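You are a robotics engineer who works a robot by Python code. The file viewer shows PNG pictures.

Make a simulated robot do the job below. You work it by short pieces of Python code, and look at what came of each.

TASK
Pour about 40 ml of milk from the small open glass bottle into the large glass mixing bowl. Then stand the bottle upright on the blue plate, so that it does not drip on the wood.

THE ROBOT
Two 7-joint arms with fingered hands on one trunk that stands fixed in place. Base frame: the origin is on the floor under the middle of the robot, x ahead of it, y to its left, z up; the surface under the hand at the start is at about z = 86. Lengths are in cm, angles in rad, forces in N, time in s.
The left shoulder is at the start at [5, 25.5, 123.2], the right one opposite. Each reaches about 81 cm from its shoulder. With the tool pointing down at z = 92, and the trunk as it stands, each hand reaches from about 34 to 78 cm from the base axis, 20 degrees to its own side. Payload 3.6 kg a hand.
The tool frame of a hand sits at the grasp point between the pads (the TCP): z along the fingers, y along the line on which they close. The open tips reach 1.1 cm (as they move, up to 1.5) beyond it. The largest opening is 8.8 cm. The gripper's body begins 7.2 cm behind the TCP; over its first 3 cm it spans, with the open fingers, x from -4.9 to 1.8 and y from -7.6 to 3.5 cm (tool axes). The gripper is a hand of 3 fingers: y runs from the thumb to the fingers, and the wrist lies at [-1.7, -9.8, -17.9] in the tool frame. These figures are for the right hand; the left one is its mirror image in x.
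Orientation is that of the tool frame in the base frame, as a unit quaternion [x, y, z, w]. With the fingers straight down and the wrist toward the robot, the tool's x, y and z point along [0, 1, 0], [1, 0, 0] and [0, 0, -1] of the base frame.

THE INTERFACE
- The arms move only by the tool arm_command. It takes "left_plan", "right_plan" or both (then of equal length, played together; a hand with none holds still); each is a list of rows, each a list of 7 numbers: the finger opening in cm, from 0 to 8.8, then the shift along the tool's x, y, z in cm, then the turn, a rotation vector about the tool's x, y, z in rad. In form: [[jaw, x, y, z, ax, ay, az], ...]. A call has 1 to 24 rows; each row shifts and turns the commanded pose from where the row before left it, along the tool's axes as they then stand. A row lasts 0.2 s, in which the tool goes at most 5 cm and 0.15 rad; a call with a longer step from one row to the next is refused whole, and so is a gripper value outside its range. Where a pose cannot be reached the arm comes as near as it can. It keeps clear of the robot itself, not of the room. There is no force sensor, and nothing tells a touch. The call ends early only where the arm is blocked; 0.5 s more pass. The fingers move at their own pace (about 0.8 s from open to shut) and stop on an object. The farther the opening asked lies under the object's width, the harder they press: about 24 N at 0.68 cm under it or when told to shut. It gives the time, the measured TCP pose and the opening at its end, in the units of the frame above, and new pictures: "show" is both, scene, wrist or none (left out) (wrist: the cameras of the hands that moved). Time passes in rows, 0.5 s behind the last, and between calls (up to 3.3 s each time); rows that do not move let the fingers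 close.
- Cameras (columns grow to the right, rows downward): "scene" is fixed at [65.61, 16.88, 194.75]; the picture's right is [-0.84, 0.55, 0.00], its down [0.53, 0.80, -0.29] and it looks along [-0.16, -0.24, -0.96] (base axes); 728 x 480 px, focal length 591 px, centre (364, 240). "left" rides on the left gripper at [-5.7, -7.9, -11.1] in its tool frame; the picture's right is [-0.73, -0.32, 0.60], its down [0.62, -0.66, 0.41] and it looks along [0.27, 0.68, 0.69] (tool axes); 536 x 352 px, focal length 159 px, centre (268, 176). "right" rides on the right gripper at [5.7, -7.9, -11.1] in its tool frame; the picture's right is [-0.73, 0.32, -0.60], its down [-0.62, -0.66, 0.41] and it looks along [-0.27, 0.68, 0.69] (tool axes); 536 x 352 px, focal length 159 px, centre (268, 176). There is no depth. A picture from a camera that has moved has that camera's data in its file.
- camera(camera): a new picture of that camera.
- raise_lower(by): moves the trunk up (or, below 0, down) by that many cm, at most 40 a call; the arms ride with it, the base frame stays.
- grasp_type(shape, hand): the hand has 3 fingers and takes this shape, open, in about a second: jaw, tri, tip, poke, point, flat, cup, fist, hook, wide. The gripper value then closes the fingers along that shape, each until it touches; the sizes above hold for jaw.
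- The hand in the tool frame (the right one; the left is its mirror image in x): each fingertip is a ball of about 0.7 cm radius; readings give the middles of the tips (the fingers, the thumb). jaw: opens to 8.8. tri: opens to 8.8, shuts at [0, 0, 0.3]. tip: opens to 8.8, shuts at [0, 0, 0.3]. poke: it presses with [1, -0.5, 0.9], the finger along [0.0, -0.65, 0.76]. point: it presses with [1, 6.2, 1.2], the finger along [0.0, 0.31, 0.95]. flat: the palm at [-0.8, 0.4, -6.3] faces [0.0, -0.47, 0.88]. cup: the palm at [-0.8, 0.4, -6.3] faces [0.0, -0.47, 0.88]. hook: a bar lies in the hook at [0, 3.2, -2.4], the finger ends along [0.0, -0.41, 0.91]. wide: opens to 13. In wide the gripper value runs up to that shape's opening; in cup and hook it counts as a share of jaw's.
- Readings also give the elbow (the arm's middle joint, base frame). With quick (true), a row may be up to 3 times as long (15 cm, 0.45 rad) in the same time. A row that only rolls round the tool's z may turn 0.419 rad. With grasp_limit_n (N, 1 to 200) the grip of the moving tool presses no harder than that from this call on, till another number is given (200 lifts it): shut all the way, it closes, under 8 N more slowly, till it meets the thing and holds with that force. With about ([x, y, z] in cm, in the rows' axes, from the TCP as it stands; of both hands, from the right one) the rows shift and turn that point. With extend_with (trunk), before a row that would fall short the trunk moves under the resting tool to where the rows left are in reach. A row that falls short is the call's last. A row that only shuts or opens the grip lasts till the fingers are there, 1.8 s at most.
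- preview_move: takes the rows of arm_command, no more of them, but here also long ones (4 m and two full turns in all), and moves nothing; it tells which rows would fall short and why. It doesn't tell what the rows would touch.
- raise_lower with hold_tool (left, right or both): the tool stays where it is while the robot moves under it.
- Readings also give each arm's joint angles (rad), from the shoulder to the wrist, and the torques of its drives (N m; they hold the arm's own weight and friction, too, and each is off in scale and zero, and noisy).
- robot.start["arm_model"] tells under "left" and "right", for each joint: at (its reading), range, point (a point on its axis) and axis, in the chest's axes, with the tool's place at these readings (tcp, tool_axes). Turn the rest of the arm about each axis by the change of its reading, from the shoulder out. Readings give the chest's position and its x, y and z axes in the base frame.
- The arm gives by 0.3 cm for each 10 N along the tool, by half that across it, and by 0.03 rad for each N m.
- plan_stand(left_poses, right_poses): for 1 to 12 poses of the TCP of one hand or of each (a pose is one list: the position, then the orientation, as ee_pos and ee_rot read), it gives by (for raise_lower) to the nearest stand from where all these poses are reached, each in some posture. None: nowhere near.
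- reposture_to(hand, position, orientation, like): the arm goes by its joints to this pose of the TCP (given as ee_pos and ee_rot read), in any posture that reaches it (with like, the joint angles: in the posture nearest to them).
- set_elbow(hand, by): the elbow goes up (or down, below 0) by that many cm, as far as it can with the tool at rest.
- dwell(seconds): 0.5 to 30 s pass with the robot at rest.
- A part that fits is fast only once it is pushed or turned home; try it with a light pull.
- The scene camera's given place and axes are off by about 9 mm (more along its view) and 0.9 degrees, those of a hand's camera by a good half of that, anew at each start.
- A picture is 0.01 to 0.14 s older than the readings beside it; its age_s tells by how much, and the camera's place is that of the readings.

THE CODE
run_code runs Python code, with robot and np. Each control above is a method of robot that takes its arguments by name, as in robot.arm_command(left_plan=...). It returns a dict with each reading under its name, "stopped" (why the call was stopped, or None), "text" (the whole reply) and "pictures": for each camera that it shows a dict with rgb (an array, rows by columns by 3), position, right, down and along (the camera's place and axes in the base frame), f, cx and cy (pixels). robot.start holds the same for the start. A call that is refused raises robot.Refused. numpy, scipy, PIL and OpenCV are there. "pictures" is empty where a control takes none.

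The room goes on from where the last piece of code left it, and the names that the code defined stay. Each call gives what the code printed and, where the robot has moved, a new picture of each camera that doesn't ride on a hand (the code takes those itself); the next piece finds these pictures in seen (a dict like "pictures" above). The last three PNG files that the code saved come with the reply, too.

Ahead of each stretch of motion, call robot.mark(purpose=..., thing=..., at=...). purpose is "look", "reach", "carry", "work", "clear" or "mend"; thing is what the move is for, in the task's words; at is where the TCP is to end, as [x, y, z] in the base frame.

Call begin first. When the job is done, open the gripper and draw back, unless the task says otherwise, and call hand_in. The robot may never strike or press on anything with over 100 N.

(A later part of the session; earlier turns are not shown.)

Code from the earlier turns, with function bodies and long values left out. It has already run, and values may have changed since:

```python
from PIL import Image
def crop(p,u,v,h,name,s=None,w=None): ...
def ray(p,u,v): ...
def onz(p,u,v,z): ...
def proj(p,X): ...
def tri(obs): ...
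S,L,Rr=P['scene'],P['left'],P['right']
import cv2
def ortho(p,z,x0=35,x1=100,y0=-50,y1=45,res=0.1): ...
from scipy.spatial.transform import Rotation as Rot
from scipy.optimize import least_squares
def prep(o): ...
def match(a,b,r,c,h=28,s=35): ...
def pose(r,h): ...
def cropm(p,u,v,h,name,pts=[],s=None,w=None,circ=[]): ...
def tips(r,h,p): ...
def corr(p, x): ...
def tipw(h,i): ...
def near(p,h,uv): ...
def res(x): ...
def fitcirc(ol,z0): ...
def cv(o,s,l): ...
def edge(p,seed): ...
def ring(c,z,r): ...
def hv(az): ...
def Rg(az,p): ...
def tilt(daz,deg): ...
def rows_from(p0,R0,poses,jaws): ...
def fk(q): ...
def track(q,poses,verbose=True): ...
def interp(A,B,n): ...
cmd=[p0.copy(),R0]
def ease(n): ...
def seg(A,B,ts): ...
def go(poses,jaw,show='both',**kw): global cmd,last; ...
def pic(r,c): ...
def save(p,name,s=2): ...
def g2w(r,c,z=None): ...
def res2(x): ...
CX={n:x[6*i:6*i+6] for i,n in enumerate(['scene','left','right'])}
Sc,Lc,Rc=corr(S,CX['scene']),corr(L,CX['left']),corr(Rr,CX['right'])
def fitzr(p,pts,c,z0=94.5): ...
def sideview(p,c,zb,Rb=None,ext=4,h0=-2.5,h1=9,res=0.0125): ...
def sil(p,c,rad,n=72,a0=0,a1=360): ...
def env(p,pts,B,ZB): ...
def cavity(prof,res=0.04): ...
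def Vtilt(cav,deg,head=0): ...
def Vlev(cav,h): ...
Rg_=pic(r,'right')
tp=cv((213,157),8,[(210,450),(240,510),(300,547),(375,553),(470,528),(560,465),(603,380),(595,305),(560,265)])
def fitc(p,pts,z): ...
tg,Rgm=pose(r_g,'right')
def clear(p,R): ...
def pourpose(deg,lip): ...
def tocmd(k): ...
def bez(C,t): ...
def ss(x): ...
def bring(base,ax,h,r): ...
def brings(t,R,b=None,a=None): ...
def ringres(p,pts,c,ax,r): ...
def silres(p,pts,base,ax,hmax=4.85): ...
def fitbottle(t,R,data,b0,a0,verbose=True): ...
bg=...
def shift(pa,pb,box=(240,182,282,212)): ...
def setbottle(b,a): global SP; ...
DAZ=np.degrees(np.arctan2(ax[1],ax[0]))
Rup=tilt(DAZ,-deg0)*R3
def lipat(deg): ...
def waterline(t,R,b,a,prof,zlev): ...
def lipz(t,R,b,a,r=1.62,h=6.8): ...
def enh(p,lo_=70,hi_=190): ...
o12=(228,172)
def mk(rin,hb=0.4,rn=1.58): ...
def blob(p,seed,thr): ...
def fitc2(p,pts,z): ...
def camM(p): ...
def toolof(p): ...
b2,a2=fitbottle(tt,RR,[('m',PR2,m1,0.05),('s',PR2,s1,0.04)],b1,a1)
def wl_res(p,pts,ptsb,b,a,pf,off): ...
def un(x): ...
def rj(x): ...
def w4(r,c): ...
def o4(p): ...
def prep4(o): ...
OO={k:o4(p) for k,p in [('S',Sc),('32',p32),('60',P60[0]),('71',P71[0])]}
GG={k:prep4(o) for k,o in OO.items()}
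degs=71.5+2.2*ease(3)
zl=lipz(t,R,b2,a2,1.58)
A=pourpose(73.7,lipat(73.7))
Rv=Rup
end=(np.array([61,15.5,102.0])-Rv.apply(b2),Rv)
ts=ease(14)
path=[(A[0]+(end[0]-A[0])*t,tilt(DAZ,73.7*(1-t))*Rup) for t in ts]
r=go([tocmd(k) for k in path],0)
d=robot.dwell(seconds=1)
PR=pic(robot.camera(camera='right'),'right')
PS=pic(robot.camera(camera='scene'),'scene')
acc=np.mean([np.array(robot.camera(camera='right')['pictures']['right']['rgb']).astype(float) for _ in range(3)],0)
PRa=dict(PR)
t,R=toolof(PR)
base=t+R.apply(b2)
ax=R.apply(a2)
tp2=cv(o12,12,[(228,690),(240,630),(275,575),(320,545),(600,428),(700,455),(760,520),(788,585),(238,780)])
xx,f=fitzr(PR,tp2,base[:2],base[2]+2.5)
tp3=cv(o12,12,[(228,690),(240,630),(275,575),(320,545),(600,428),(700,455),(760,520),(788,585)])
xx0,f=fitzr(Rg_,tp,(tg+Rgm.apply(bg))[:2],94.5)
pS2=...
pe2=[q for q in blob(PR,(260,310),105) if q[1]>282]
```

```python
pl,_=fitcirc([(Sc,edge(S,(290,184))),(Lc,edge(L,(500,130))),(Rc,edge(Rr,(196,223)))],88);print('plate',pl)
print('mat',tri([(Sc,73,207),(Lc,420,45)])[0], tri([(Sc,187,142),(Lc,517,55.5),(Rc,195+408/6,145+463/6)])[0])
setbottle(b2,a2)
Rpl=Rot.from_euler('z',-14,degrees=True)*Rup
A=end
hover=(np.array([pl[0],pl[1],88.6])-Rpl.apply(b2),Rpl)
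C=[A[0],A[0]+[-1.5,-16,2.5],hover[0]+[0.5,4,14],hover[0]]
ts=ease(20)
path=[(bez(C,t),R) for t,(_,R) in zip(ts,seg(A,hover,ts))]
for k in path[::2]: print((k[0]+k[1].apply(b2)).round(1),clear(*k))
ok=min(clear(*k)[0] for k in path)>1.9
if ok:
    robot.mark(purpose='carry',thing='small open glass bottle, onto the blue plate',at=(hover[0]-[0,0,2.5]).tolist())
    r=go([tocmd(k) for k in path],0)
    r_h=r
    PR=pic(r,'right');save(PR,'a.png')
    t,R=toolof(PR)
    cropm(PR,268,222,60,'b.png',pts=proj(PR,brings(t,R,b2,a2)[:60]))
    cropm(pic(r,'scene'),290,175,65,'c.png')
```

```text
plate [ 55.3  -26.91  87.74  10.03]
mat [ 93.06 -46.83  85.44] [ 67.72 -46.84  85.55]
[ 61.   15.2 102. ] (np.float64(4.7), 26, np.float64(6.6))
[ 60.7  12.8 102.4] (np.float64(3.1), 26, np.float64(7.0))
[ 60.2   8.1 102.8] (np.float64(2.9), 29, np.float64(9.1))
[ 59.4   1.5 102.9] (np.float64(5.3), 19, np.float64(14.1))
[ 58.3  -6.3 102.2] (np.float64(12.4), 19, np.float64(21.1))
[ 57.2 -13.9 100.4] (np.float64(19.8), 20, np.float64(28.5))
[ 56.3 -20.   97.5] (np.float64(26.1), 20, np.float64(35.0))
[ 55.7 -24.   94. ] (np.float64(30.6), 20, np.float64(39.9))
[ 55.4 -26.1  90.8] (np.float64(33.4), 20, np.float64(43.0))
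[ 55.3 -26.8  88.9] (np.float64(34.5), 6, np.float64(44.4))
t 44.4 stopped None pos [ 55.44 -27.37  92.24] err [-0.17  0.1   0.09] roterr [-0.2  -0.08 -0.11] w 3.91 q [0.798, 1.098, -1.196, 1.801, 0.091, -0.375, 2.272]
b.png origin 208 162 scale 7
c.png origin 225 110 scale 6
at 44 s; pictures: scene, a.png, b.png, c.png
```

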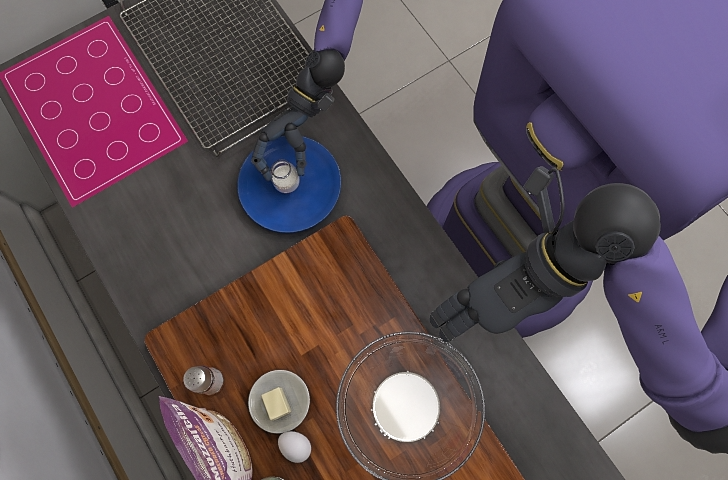

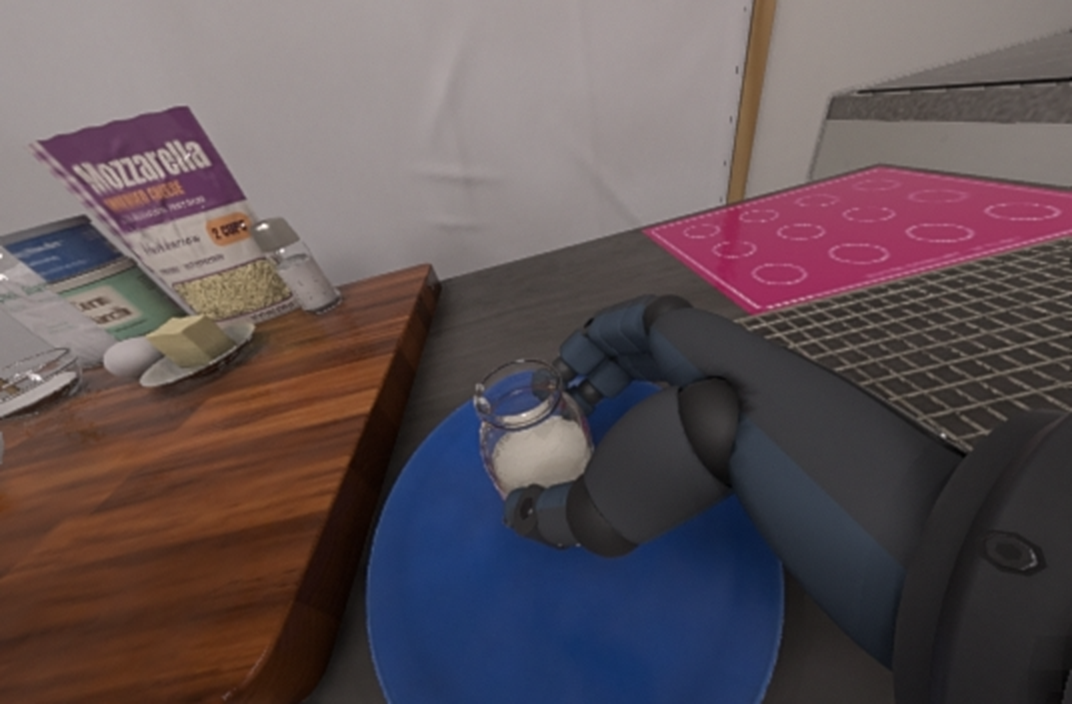

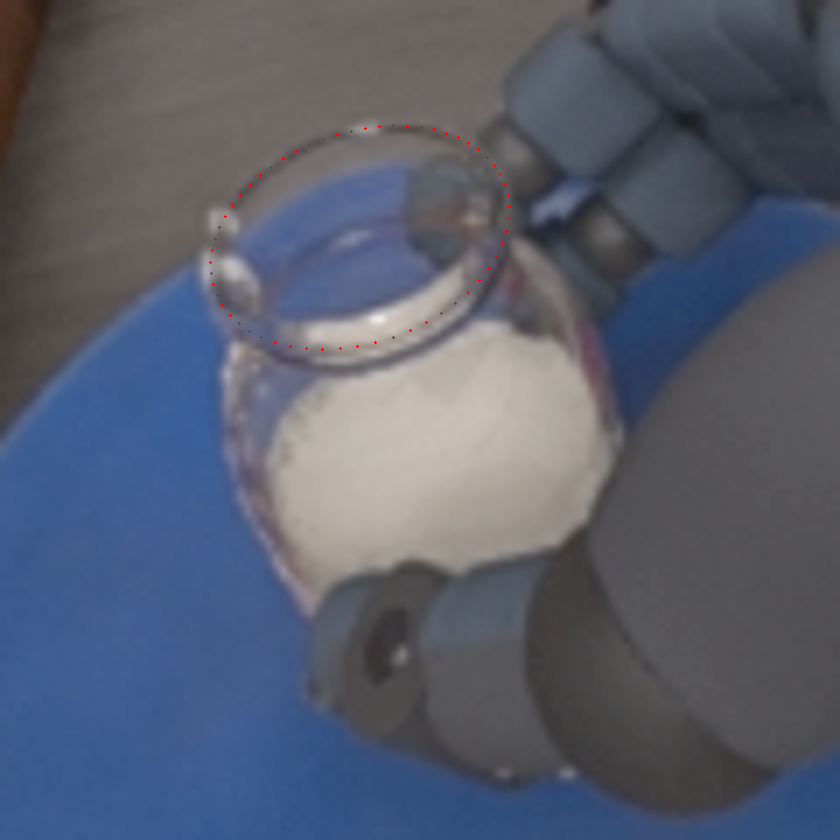

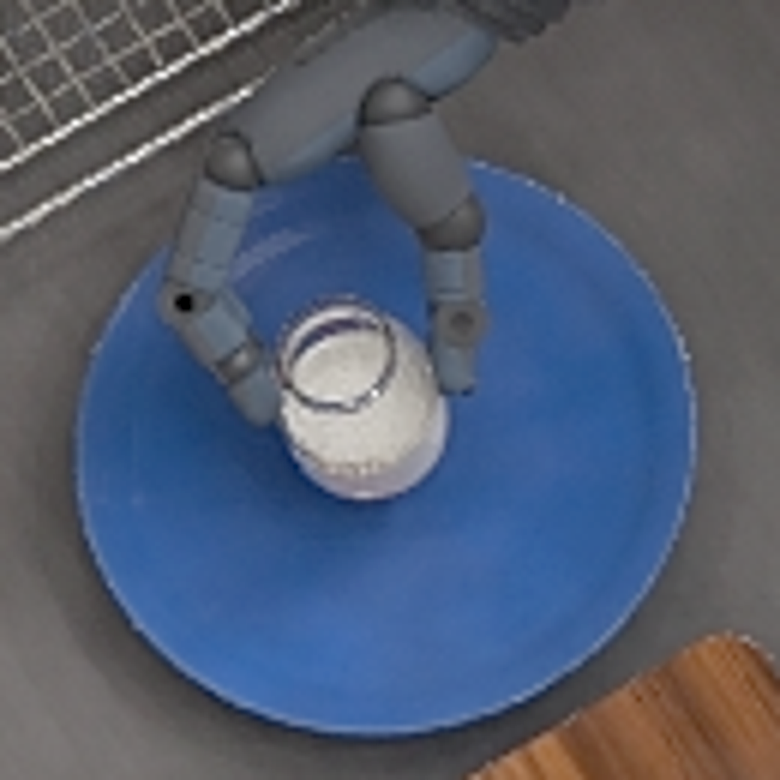

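```python
print(r_h['right_elbow'])
def avg(c,n=4):
    ps=[robot.camera(camera=c)['pictures'][c] for _ in range(n)]
    p=corr(ps[0],CX[c]);p['rgb']=np.mean([np.array(q['rgb']).astype(float) for q in ps],0);return p
PRa=avg('right');PSa=avg('scene')
print('rim',fitcirc([(Sc,edge(S,(290,184))),(PRa,[q for q in edge(r_h['pictures']['right'],(260,320)) if q[1]<349 and (q[0]<232 or (q[0]>380 and q[1]>280))])],88))
def oz(p,z):
    xs=np.arange(66,44,-0.05);ys=np.arange(-16,-38,-0.05);X,Y=np.meshgrid(xs,ys,indexing='ij')
    uv=proj(p,np.stack([X.ravel(),Y.ravel(),np.full(X.size,z)],-1)).astype(np.float32)-0.5
    return cv2.remap(np.array(p['rgb']).astype(np.float32),uv[:,0].reshape(X.shape),uv[:,1].reshape(X.shape),cv2.INTER_LINEAR),X,Y
def tex(o,m):
    g_=np.log(o[...,1]+o[...,2]+5);m=m.astype(np.float32)
    f=lambda s:cv2.GaussianBlur(g_*m,(0,0),s)/(cv2.GaussianBlur(m,(0,0),s)+1e-4)
    return f(4)-f(20)
for z in np.arange(85.2,87.4,0.2):
    o1,X,Y=oz(Sc,z);o2,_,_=oz(PRa,z)
    m=(np.hypot(X-pl[0],Y-pl[1])<6.8)&((o2[...,2]-o2[...,0])>55)
    m=cv2.erode(m.astype(np.uint8),np.ones((15,15)))>0
    m&=X<57
    t1,t2=tex(o1,m),tex(o2,m)
    print(round(z,1),np.corrcoef(t1[m],t2[m])[0,1].round(3),m.sum())
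o1,X,Y=oz(Sc,86.2);o2,_,_=oz(PRa,86.2)
v=[np.clip(128+tex(o,(o[...,2]-o[...,0])>50)*2500,0,255) for o in (o1,o2)]
Image.fromarray(np.hstack(v).astype(np.uint8)).resize((1760,880)).save('a.png')
t,R=toolof(PRa);print('base',t+R.apply(b2),R.apply(a2))
```

```text
[16.94, -51.92, 111.09]
rim (array([ 55.3 , -26.88,  87.83,  10.05]), np.float64(0.08))
85.2 -0.214 17001
85.4 -0.132 16798
85.6 -0.044 16593
85.8 0.041 16384
86.0 0.112 16192
86.2 0.162 15974
86.4 0.183 15793
86.6 0.175 15607
86.8 0.132 15418
87.0 0.067 15211
87.2 -0.02 15031
87.4 -0.109 14881
base [ 55.591 -27.003  88.876] [ 0.002 -0.004  1.   ]
at 44 s; pictures: a.png
```

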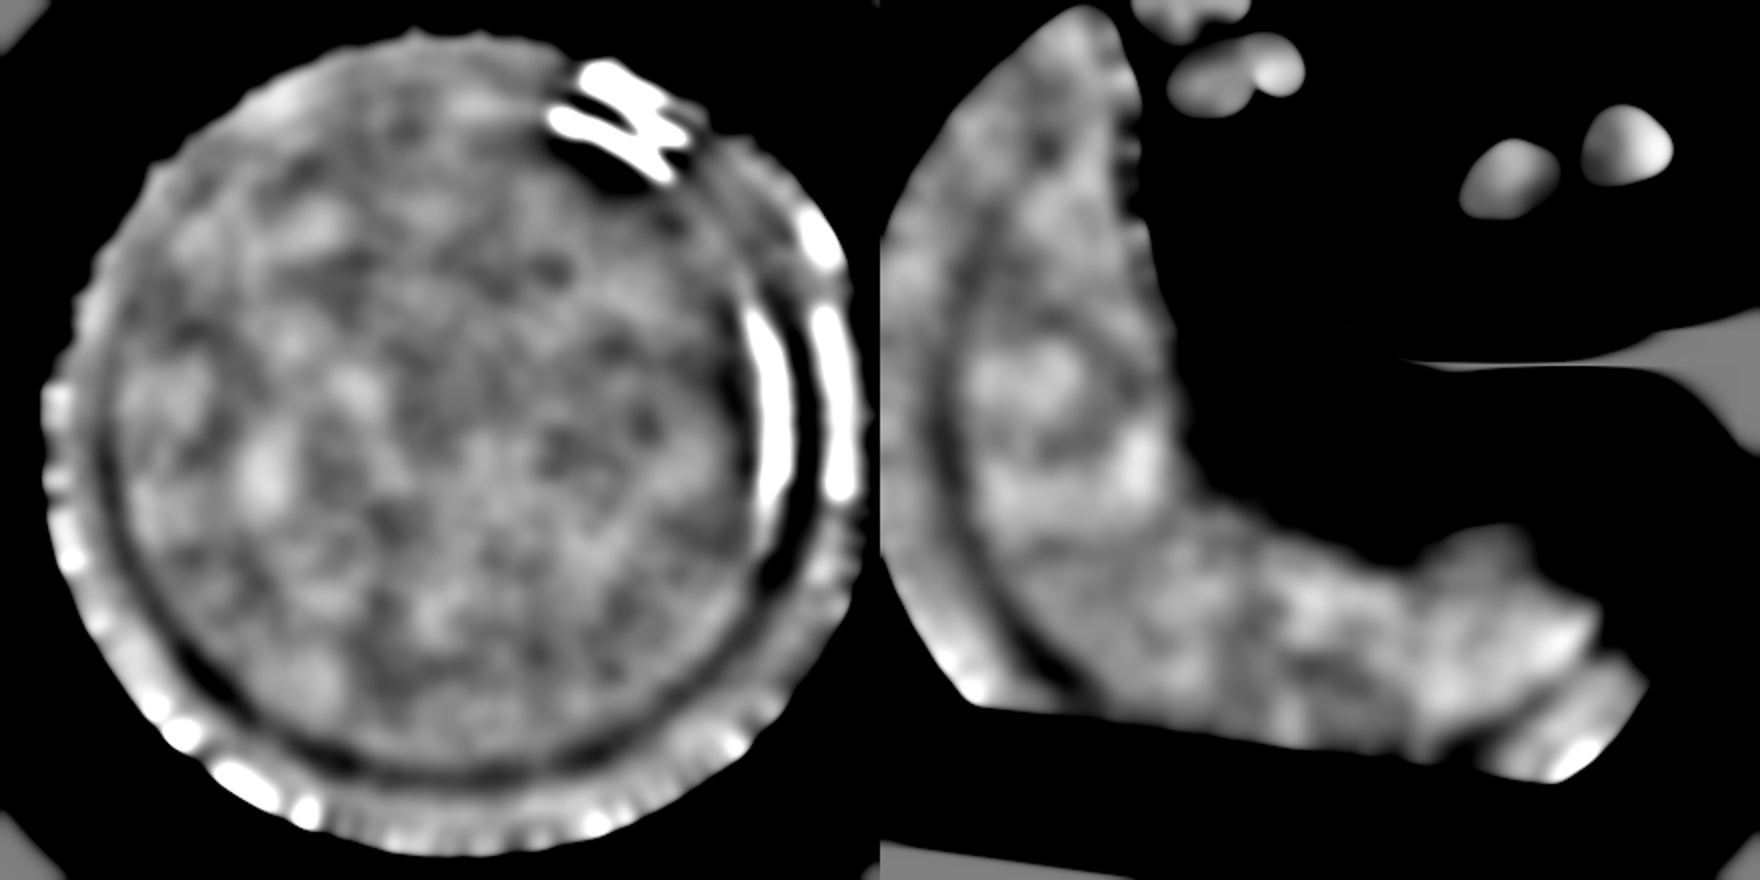

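```python
print(r_h['right_joint torques'])
A=hover;down=(hover[0]-[0,0,2.55],hover[1])
ts=np.array([0.12,0.35,0.58,0.75,0.87,0.95,1.0])
robot.mark(purpose='carry',thing='small open glass bottle, onto the blue plate',at=down[0].tolist())
r=go([tocmd(k) for k in seg(A,down,ts)],0)
r_d=r;print(r['right_joint torques'],r['right_fingertips'])
PD=pic(r,'right');t,R=toolof(PD);print('base',t+R.apply(b2))
print(shift(PR,PD,(245,205,282,238)))
cropm(PD,268,222,60,'b.png',pts=proj(PD,brings(t,R,b2,a2)[:60]))
cropm(pic(r,'scene'),290,175,40,'c.png')
PL=pic(robot.camera(camera='left'),'left');cropm(PL,496,118,40,'a.png')
```

```text
[11.42, 8.45, 8.54, 2.62, -0.28, 0.39, -0.06]
t 46.1 stopped None pos [ 55.38 -27.36  90.03] err [-0.23  0.11  0.43] roterr [ 0.05 -0.29 -0.01] w 3.92 q [0.717, 1.052, -1.141, 1.738, 0.016, -0.335, 2.293]
[6.68, 8.36, 5.85, 1.2, -0.18, -0.13, -0.12] [[0.91, 2.54, 0.29], [-0.99, 2.5, 0.3], [0.06, -3.16, 0.22]]
base [ 55.48  -26.869  86.506]
[0.125 0.595]
b.png origin 208 162 scale 7
c.png origin 250 135 scale 11
a.png origin 456 78 scale 11
at 46 s; pictures: scene, b.png, c.png, a.png
```

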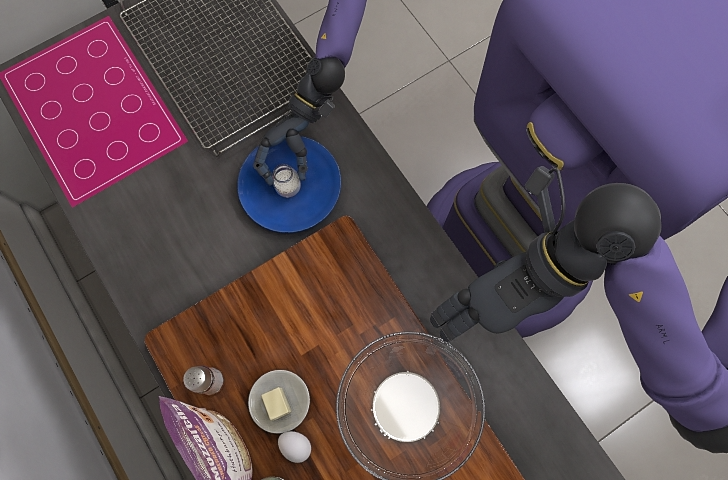

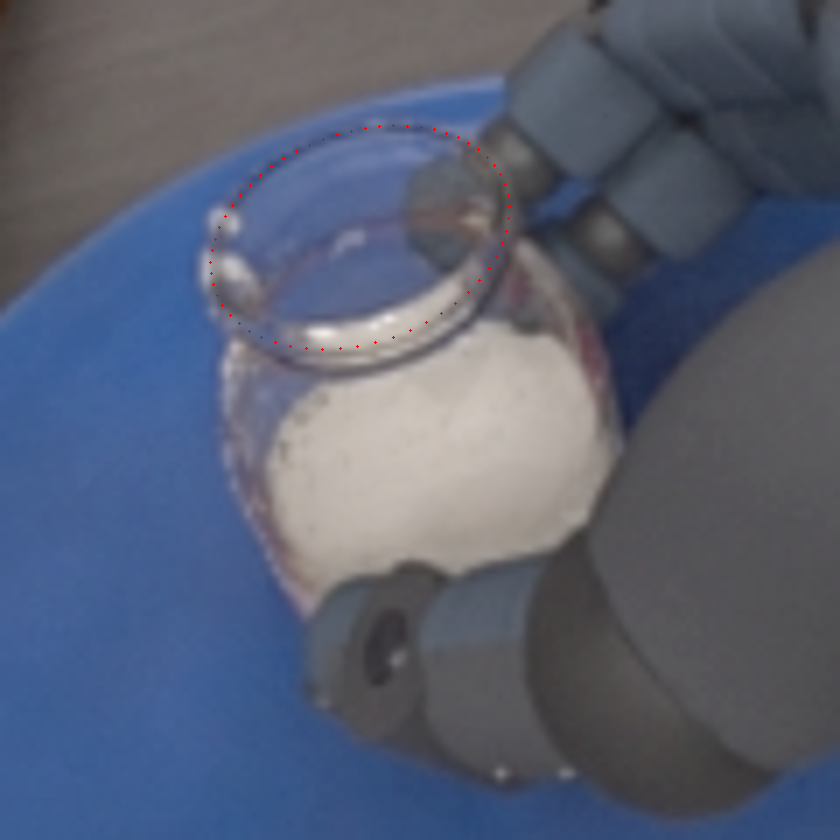

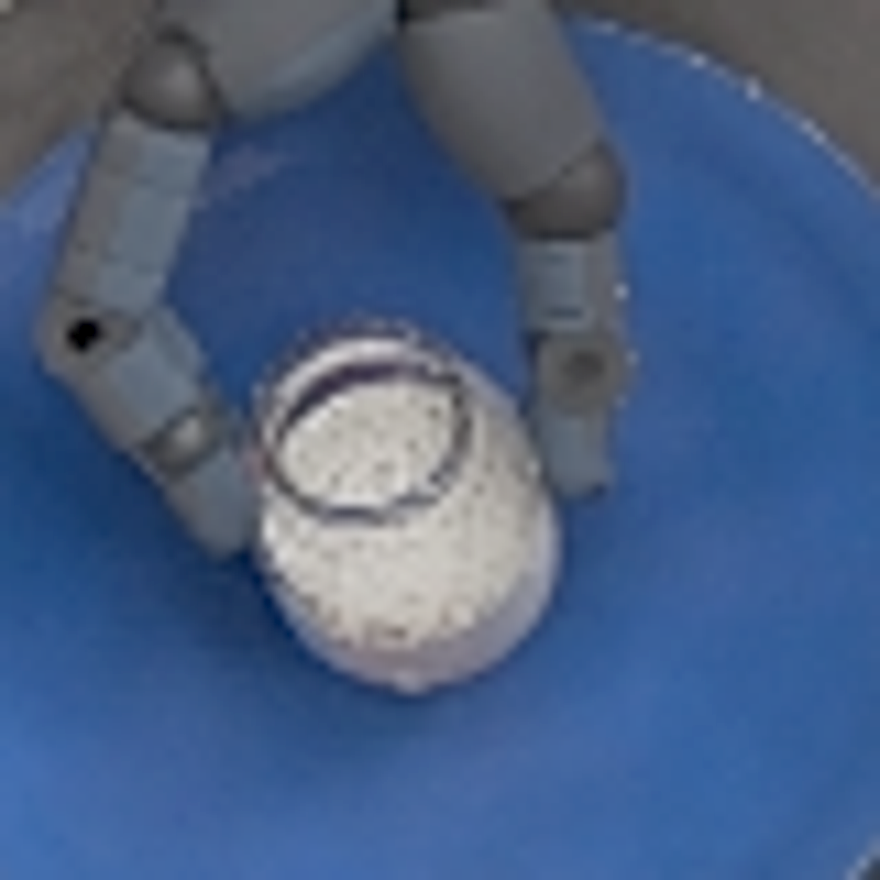

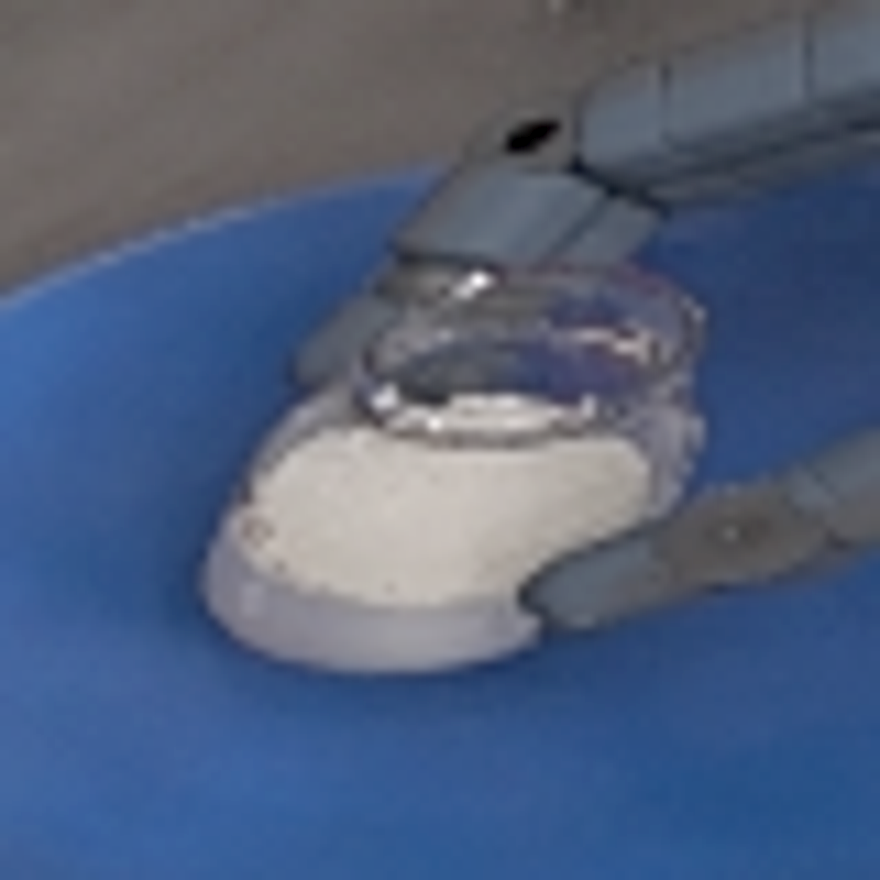

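```python
A=tuple(cmd)
back=A[0]-A[1].apply([0,0,8])
endp=A[0]-A[1].apply([0,0,12])+[0,0,10]
robot.mark(purpose='clear',thing='small open glass bottle',at=endp.tolist())
path=[A]+[(bez([A[0],back,endp],t),A[1]) for t in ease(11)]
r=go(path,8.8)
r_e=r
PE=pic(r,'right');save(PE,'a.png')
PS=pic(robot.camera(camera='scene'),'scene')
dif=np.abs(np.array(PS['rgb']).astype(float)-np.array(S['rgb']).astype(float)).mean(2)
Image.fromarray(np.clip(dif*4,0,255).astype(np.uint8)).resize((1456,960)).save('b.png')
save(pic(robot.camera(camera='left'),'left'),'c.png')
```

```text
t 50.0 stopped None pos [ 50.85 -35.8  106.88] err [-0.3   0.17  0.08] roterr [-0.09  0.04 -0.21] w 8.81 q [1.15, 1.536, -1.292, 2.049, 0.939, -0.333, 1.684]
at 50 s; pictures: scene, a.png, b.png, c.png
```

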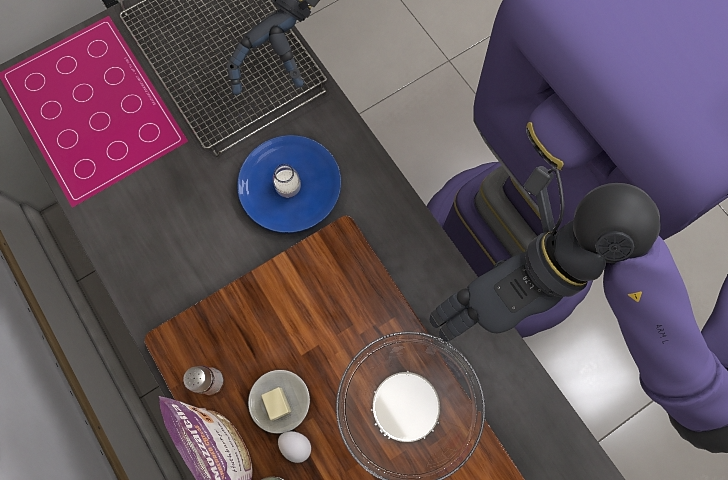

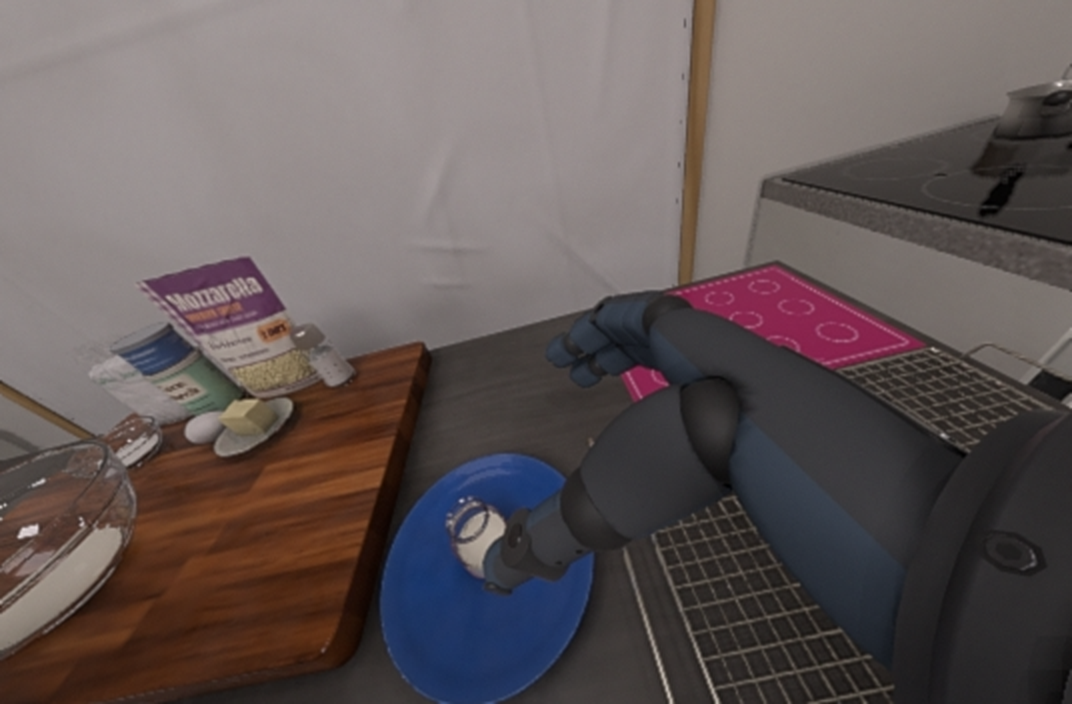

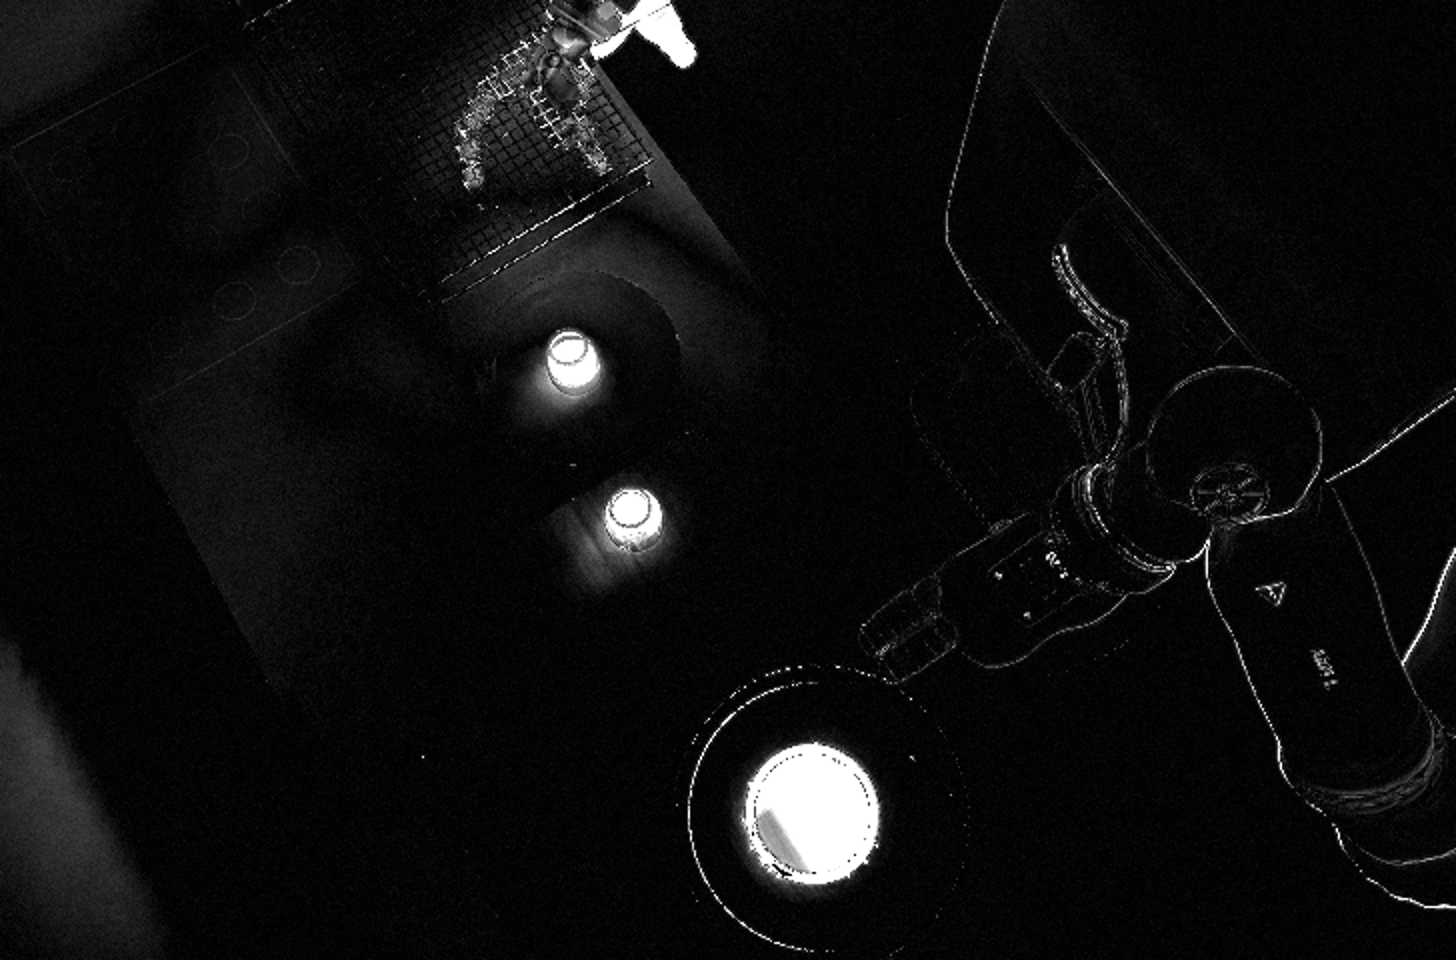

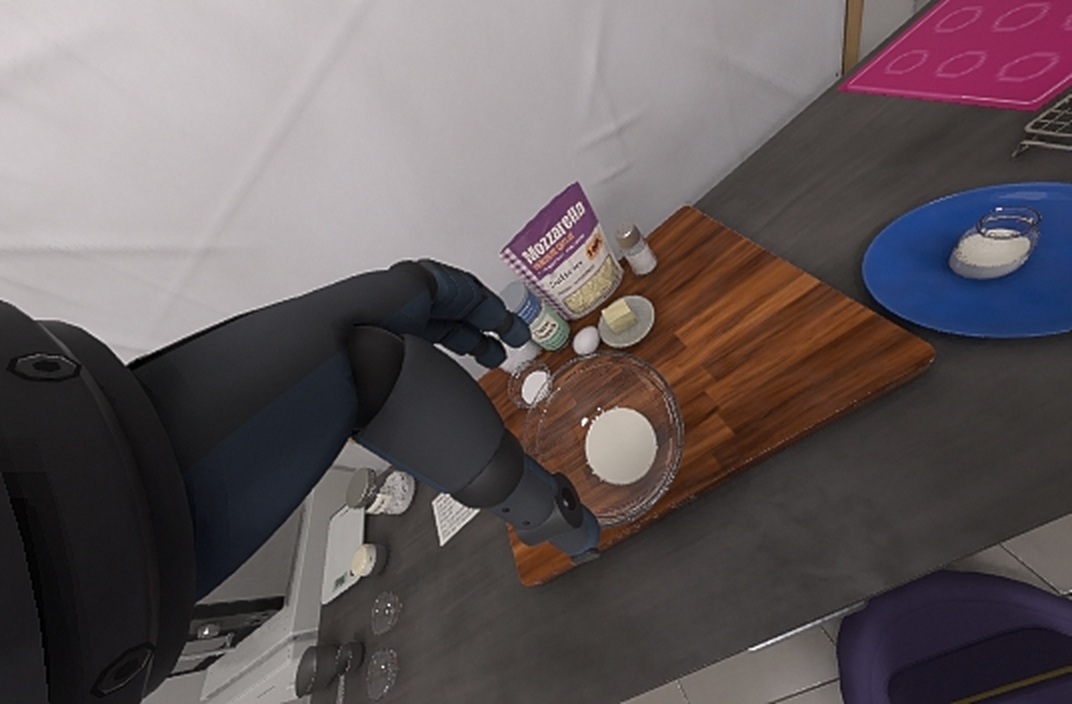

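Request:
hand_in()

```text
Handed in.
```

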